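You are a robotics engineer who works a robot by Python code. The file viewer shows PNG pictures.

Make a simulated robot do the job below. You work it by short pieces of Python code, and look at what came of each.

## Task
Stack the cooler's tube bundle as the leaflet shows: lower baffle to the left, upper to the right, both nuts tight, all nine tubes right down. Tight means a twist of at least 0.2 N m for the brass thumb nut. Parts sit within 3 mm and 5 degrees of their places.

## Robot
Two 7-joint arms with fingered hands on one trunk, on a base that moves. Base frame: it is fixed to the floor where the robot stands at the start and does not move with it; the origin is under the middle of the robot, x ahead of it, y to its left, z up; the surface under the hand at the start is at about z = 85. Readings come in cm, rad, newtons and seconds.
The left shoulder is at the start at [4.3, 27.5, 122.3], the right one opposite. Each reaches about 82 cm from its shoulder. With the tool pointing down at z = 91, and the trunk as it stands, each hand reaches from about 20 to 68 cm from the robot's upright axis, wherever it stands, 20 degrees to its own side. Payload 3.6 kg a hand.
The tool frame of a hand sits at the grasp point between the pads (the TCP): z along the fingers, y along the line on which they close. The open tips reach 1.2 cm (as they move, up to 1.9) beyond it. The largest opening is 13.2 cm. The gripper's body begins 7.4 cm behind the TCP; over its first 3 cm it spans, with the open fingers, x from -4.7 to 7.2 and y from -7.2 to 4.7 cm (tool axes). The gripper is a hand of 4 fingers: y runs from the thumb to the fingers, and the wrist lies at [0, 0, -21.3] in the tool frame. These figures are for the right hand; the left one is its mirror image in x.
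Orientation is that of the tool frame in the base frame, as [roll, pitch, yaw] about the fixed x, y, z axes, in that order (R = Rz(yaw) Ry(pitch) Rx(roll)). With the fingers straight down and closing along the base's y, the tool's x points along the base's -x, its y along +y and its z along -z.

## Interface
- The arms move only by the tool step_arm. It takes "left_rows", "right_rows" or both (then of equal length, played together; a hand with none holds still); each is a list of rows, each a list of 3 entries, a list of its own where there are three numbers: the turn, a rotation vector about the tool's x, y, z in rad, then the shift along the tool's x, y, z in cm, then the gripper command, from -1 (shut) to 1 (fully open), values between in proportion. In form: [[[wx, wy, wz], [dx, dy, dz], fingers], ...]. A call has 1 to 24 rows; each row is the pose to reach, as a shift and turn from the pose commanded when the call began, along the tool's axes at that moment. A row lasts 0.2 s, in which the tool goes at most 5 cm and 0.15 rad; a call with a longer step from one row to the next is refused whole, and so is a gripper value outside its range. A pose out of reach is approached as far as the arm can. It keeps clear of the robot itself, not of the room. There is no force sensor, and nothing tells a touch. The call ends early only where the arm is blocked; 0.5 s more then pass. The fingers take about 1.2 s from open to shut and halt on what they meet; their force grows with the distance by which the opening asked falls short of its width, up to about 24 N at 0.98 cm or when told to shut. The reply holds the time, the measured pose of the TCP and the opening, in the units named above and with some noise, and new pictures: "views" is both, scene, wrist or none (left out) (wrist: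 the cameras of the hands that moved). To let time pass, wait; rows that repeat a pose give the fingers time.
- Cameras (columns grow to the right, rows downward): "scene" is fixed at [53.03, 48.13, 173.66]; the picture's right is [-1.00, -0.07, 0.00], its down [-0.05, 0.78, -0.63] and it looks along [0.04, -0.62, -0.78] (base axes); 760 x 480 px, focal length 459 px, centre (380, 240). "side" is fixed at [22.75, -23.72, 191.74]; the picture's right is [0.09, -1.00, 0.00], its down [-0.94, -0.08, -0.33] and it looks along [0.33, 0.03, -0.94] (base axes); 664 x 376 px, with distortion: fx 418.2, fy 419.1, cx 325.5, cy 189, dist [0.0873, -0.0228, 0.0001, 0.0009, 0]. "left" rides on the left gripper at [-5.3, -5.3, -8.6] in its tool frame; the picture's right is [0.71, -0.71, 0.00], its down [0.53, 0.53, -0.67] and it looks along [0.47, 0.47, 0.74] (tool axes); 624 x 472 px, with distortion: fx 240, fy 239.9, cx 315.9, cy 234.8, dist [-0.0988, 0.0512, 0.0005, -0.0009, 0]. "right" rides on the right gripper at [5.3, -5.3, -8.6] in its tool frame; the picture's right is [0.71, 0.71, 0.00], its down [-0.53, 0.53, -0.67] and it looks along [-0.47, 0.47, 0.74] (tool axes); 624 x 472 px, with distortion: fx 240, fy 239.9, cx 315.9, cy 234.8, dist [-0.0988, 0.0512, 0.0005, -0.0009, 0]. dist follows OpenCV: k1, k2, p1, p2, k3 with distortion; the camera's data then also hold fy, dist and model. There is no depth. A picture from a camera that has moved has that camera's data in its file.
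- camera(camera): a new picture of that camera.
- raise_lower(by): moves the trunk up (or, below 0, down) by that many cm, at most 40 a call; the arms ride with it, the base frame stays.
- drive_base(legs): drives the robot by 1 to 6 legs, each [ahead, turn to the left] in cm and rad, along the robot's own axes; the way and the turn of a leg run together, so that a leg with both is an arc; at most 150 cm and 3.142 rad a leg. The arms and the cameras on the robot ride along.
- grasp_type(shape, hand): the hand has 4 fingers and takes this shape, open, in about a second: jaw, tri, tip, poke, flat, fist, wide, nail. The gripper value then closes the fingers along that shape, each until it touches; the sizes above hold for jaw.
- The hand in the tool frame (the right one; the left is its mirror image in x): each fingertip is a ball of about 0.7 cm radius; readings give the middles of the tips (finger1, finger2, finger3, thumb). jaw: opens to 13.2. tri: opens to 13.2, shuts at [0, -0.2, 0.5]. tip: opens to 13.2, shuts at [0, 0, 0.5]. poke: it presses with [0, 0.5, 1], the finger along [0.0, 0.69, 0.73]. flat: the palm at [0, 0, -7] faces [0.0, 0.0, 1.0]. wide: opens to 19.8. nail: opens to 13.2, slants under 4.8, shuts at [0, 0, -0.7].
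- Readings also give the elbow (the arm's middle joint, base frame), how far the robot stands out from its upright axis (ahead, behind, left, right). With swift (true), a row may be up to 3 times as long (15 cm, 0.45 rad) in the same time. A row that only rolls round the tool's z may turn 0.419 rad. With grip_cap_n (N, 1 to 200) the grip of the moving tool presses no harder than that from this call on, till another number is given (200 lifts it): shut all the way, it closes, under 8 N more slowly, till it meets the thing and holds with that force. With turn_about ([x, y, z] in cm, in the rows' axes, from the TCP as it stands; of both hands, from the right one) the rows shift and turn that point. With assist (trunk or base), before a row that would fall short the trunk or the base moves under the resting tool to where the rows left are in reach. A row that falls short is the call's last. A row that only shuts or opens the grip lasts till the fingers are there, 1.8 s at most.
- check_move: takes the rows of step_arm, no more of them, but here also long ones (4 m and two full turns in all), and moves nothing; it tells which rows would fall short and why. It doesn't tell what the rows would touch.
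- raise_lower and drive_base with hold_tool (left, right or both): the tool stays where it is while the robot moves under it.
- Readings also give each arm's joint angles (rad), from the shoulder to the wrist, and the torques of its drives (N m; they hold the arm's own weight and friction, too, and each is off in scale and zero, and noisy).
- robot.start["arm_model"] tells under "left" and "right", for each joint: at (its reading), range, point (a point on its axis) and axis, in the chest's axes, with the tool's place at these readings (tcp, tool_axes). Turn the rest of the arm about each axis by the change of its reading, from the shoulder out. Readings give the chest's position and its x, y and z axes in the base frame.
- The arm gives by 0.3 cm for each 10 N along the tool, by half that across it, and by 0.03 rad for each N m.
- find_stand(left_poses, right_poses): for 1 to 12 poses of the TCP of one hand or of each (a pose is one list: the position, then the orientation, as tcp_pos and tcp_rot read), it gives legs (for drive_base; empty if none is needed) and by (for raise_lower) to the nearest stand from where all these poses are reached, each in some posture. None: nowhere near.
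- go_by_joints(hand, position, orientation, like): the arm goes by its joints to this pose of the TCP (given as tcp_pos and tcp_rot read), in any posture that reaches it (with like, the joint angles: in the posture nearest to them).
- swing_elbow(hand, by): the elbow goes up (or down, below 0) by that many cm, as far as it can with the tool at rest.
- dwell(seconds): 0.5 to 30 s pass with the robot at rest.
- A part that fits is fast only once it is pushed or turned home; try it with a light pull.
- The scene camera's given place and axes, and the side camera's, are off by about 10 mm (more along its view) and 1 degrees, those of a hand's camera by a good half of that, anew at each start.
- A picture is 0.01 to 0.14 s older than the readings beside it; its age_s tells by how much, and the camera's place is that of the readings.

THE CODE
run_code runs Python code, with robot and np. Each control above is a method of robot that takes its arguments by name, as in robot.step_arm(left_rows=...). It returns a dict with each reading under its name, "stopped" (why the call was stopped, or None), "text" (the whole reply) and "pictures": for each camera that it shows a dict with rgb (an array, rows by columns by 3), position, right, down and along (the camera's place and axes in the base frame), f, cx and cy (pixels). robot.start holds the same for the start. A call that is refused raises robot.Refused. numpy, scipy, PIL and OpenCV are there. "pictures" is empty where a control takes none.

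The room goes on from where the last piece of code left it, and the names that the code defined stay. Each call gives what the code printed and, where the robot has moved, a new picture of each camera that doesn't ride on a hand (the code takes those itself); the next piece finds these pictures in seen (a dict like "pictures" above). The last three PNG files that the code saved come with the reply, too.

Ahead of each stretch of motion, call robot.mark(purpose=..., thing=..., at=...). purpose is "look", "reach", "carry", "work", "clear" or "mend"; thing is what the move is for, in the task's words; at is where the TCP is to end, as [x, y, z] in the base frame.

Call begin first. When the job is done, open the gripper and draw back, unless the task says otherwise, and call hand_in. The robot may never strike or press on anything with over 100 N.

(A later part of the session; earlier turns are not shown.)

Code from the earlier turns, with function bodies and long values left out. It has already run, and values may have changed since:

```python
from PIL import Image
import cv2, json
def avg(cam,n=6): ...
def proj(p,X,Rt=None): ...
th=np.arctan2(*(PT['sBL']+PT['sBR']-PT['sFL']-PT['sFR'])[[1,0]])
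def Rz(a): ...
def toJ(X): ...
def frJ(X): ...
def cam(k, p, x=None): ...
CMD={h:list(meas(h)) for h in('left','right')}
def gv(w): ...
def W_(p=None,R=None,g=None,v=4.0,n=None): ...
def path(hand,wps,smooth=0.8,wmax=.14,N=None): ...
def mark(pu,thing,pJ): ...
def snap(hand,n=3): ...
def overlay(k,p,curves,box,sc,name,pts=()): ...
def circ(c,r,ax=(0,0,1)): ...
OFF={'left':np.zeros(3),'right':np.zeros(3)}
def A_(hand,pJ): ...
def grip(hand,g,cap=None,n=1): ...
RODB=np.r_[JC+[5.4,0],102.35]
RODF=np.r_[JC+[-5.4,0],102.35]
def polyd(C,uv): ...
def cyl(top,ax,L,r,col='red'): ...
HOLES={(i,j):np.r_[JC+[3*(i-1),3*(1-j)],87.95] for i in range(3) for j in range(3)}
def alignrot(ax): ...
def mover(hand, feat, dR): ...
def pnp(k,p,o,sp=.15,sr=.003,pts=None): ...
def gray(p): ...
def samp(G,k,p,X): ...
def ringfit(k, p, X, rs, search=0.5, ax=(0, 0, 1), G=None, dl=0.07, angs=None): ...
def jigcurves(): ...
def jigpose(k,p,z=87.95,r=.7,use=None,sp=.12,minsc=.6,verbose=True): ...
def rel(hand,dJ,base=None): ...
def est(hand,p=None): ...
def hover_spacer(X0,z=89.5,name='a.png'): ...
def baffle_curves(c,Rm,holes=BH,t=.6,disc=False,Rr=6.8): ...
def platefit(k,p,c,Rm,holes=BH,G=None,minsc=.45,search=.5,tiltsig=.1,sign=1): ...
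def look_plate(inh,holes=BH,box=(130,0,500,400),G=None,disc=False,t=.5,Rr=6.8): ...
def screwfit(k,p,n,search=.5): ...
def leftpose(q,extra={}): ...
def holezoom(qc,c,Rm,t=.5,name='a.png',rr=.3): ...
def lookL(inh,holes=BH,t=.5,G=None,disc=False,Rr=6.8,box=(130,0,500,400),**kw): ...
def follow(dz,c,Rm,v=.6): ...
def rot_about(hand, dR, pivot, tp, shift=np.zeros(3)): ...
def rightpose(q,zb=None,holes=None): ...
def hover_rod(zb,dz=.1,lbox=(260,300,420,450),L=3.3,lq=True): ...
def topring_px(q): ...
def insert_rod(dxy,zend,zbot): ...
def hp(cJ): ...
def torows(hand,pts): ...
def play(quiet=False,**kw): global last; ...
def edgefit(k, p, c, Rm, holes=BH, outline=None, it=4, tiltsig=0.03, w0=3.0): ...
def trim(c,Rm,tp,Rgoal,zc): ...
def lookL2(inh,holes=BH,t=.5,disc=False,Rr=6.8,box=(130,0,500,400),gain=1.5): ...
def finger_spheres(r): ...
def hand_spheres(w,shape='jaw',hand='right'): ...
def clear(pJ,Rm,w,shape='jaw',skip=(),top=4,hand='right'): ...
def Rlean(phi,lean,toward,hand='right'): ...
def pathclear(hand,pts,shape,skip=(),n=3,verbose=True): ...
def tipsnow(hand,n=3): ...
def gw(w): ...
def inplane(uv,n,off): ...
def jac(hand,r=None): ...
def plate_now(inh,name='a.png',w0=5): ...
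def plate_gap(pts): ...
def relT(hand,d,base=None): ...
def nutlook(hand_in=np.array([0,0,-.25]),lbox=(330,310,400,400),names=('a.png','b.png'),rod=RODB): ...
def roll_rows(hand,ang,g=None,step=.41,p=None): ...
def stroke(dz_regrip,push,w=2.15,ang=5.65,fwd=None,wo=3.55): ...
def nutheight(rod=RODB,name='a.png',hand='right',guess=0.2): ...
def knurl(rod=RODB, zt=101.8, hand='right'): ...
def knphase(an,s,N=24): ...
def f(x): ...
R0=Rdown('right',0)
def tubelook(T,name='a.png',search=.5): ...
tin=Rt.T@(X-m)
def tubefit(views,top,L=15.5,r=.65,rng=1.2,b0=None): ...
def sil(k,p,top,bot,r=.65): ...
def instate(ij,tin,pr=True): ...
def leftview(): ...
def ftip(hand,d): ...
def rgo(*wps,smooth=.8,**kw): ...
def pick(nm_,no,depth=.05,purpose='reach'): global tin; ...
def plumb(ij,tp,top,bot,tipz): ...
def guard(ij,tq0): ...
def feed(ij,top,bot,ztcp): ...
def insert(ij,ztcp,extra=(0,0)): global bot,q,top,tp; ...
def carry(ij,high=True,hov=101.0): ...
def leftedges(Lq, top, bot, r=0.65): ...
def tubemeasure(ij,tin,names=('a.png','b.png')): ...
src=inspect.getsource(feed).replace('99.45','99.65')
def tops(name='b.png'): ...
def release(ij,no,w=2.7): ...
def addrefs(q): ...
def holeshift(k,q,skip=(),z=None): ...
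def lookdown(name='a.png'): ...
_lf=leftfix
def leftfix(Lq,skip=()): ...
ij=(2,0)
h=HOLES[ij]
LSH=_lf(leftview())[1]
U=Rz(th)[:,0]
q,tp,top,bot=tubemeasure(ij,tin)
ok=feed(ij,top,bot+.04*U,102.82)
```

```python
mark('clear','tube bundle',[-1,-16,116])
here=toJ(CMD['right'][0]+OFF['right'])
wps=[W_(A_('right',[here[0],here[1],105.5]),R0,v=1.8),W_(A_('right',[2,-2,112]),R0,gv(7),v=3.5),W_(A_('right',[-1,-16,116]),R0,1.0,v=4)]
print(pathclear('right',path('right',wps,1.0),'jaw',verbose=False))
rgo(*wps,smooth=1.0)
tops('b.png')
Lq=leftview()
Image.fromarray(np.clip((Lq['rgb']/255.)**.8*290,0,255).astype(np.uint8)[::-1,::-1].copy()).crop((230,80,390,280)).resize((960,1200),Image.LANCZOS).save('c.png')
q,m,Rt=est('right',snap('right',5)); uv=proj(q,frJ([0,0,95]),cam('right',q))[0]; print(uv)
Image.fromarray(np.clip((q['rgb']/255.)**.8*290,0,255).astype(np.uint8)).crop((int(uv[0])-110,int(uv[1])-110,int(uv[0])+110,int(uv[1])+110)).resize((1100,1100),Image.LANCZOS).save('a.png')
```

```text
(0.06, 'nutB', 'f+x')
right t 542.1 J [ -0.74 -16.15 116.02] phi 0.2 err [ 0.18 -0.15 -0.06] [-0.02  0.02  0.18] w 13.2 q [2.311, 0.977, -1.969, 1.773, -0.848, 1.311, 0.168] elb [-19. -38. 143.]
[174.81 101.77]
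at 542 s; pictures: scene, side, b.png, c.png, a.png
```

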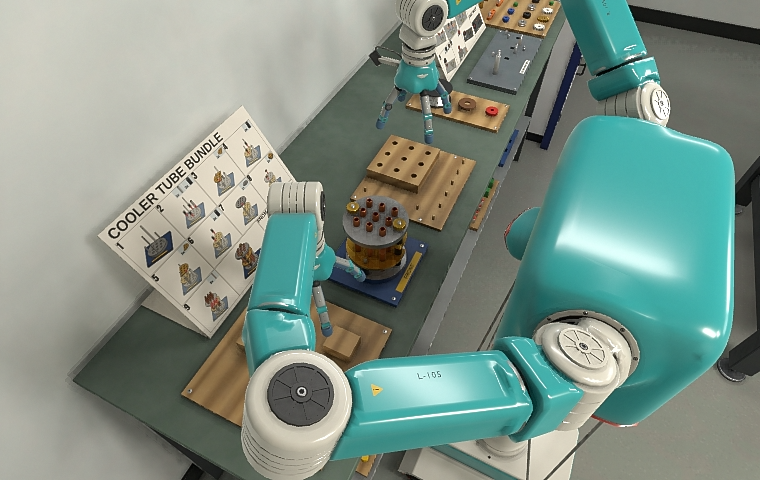

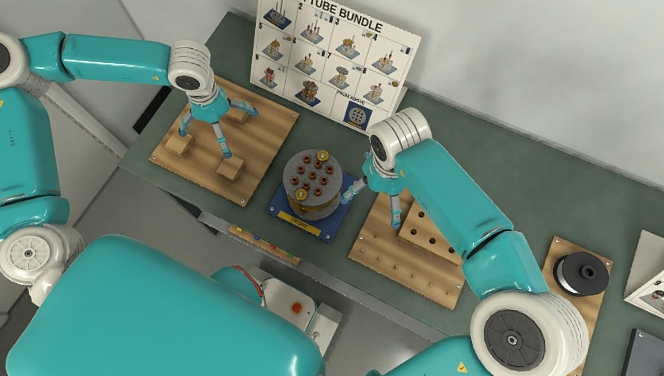

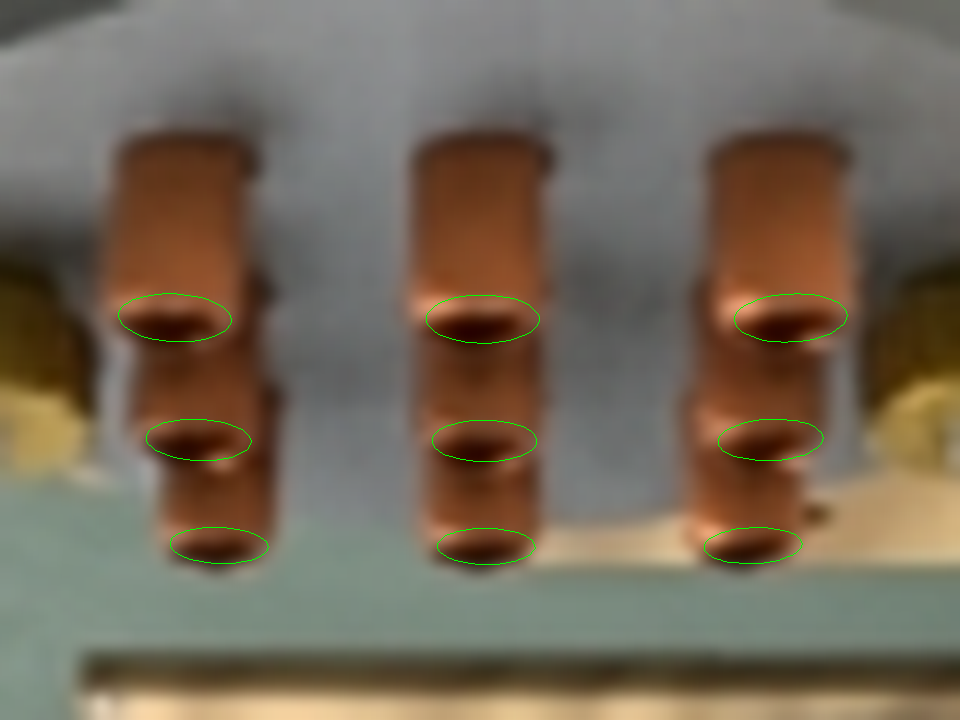

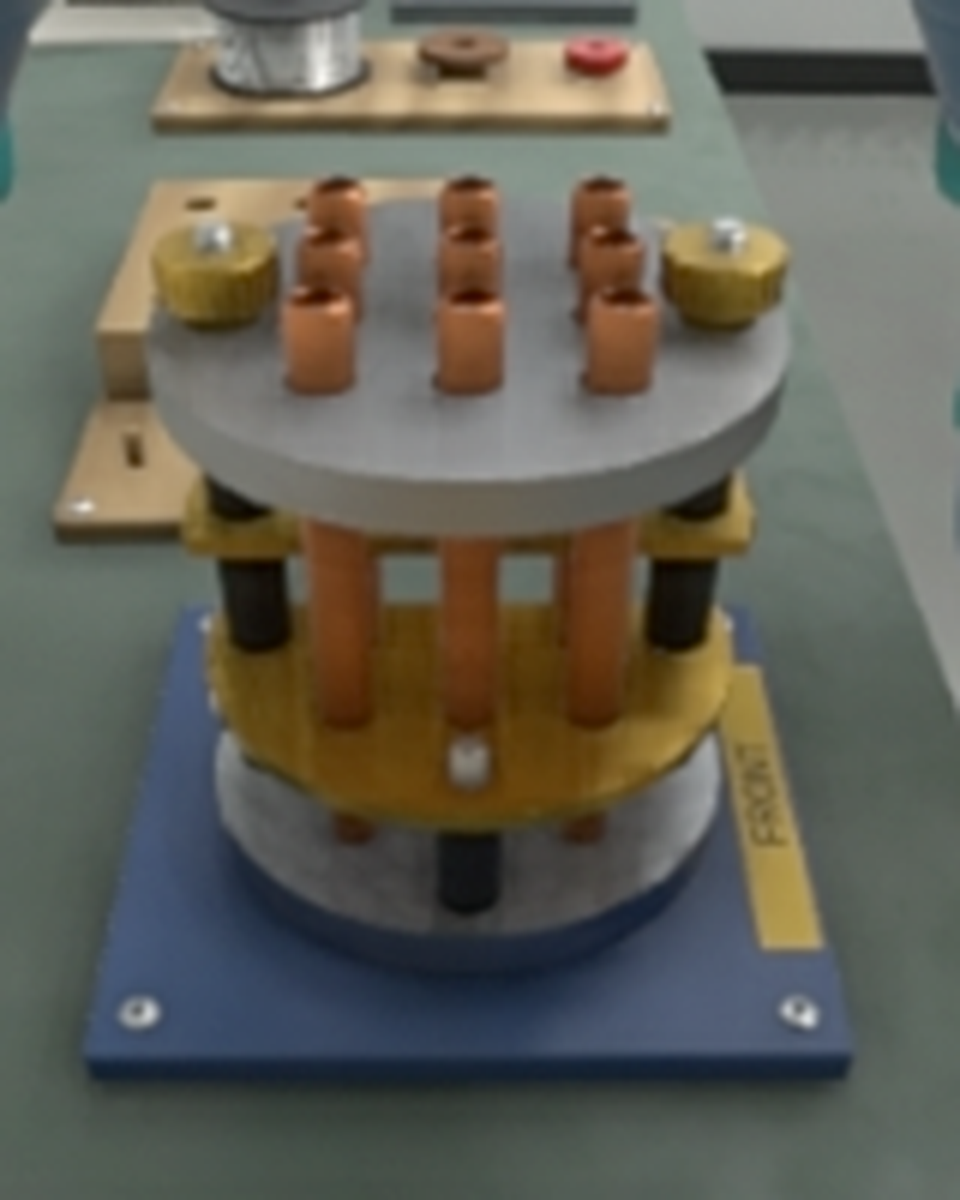

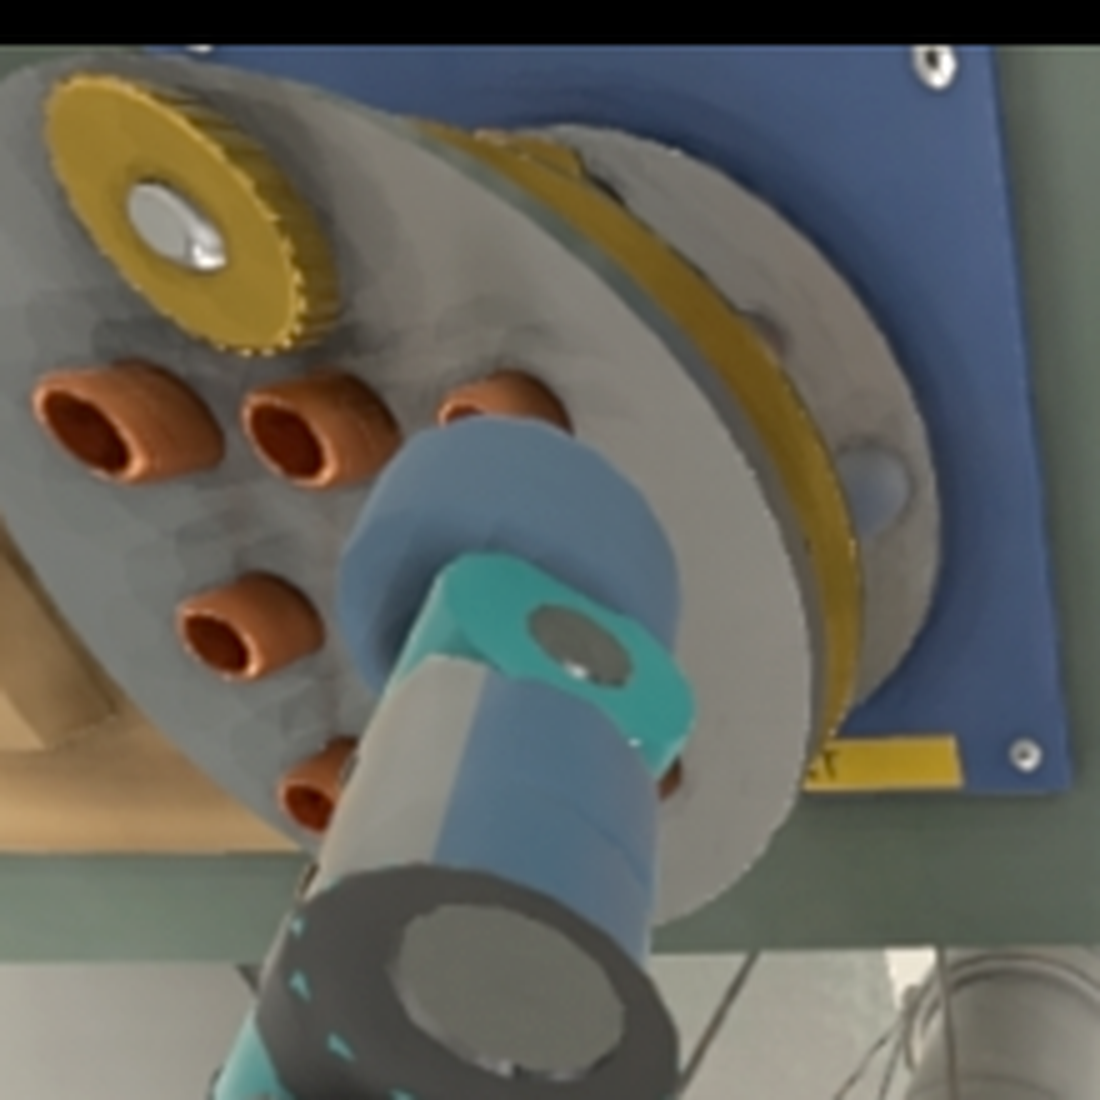

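```python
s0=robot.start['pictures']; pc3=avg('scene',5); ps3=avg('side',5)
Image.fromarray(np.vstack([s0['scene']['rgb'][:, :600],pc3['rgb'][:, :600]])).resize((900,1440),Image.LANCZOS).save('a.png')
Image.fromarray(np.vstack([s0['side']['rgb'],ps3['rgb']])).resize((1162,1316),Image.LANCZOS).save('b.png')
Lq,_=leftfix(leftview()); L3=dict(Lq); L3['rgb']=np.clip((Lq['rgb']/255.)**.7*270,0,255).astype(np.uint8)
cur=[(circ(frJ([.12,-.02,z]),7.),c) for z,c in((86.45,'cyan'),(87.95,'red'),(100.28,'lime'))]+[(circ(frJ([r_[0],r_[1],101.8]),1.4),'red') for r_ in(RODB,RODF)]
overlay('left',L3,cur,(250,215,385,380),7,'c.png')
```

```text
at 542 s; pictures: a.png, b.png, c.png
```

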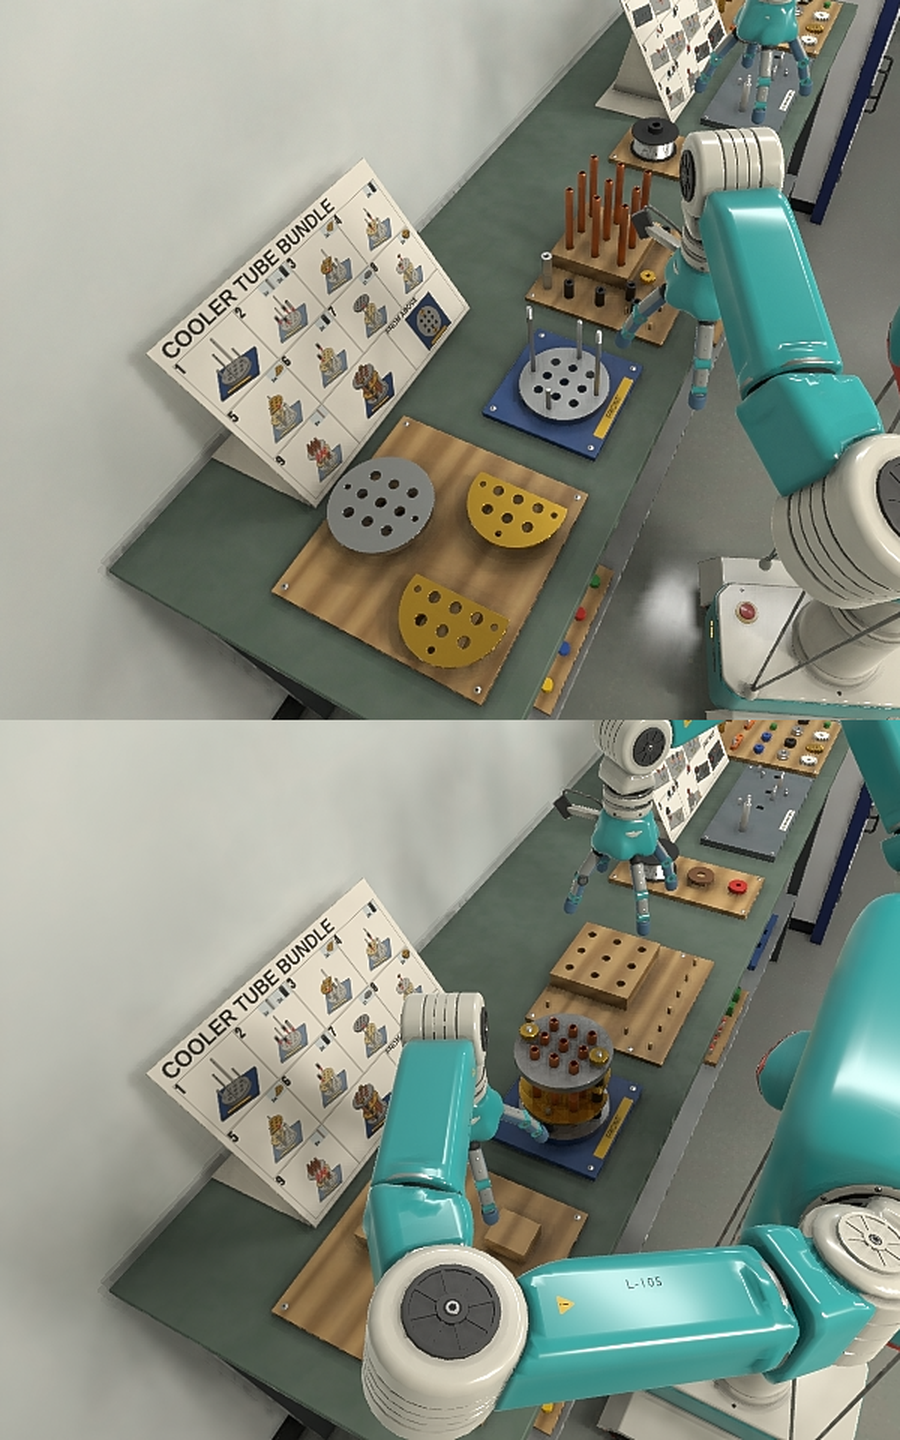

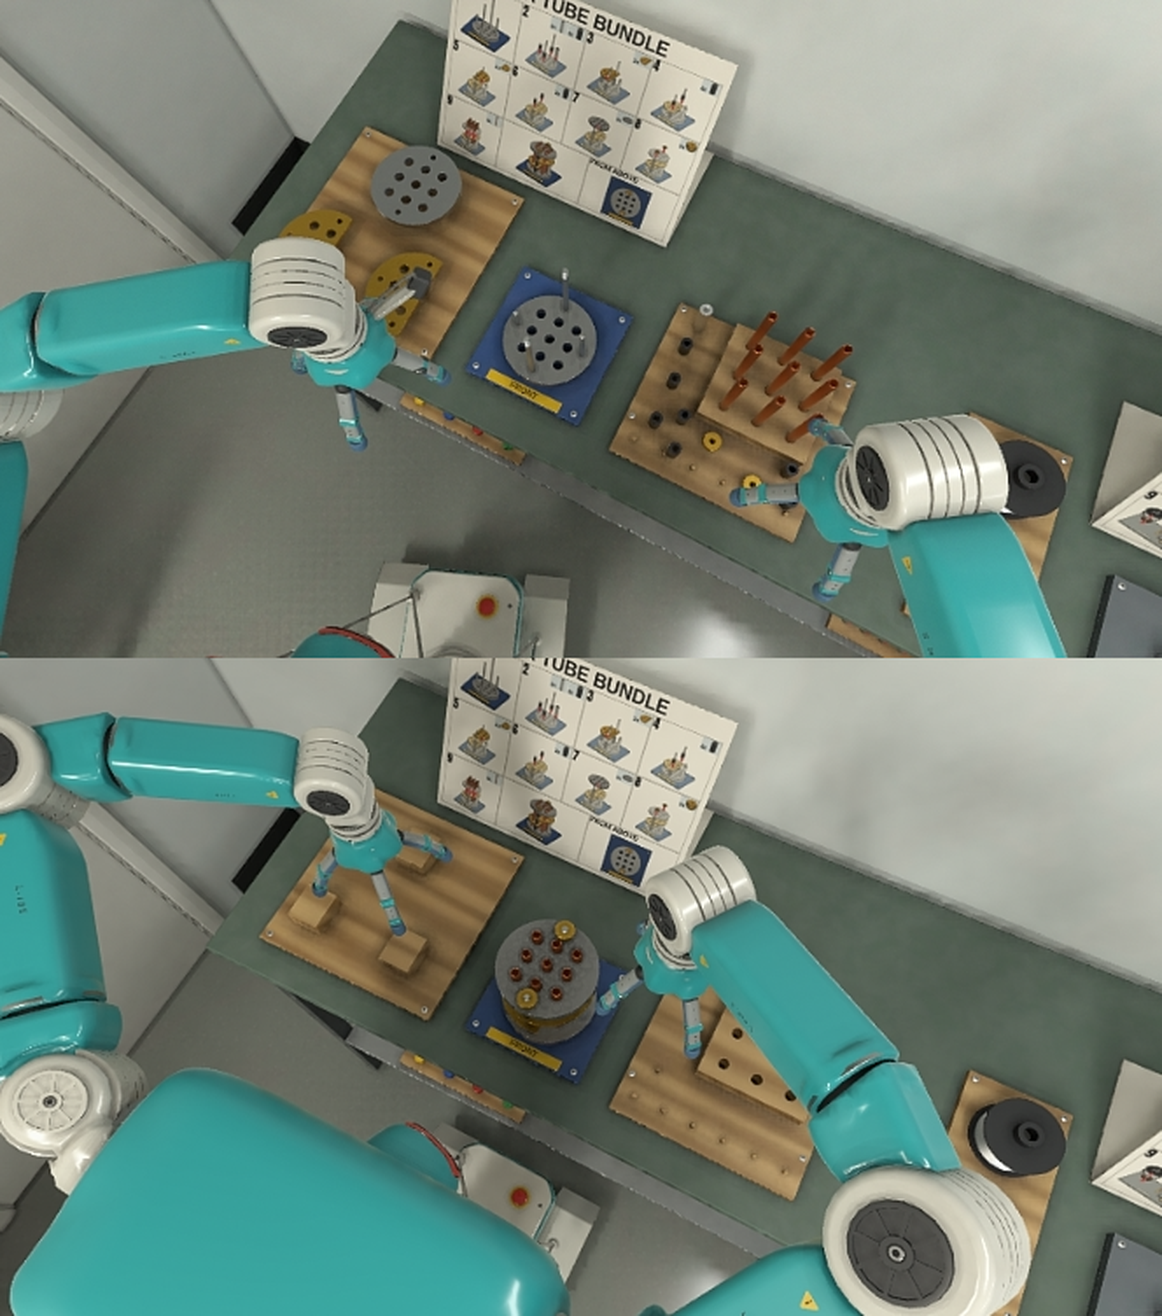

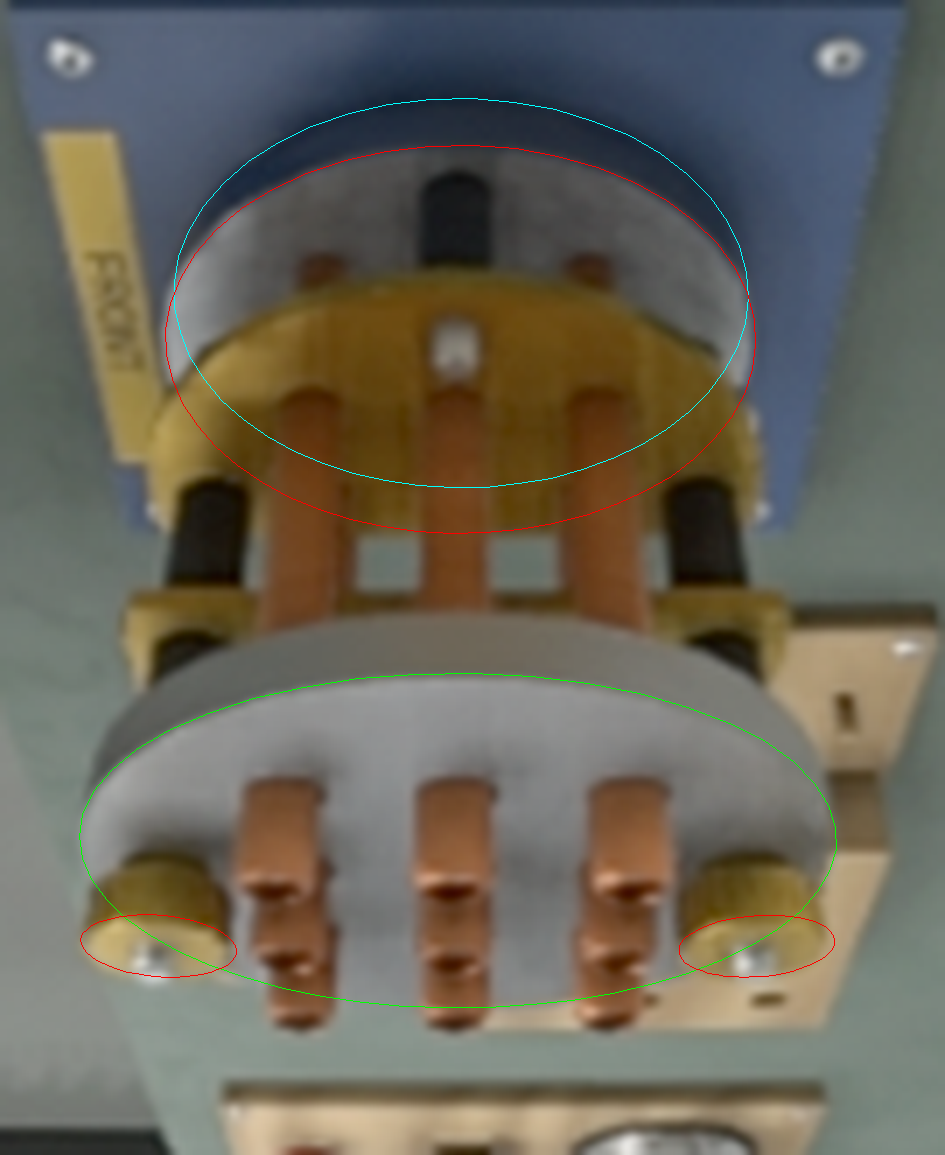

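Request:
hand_in()

```text
Handed in.
```

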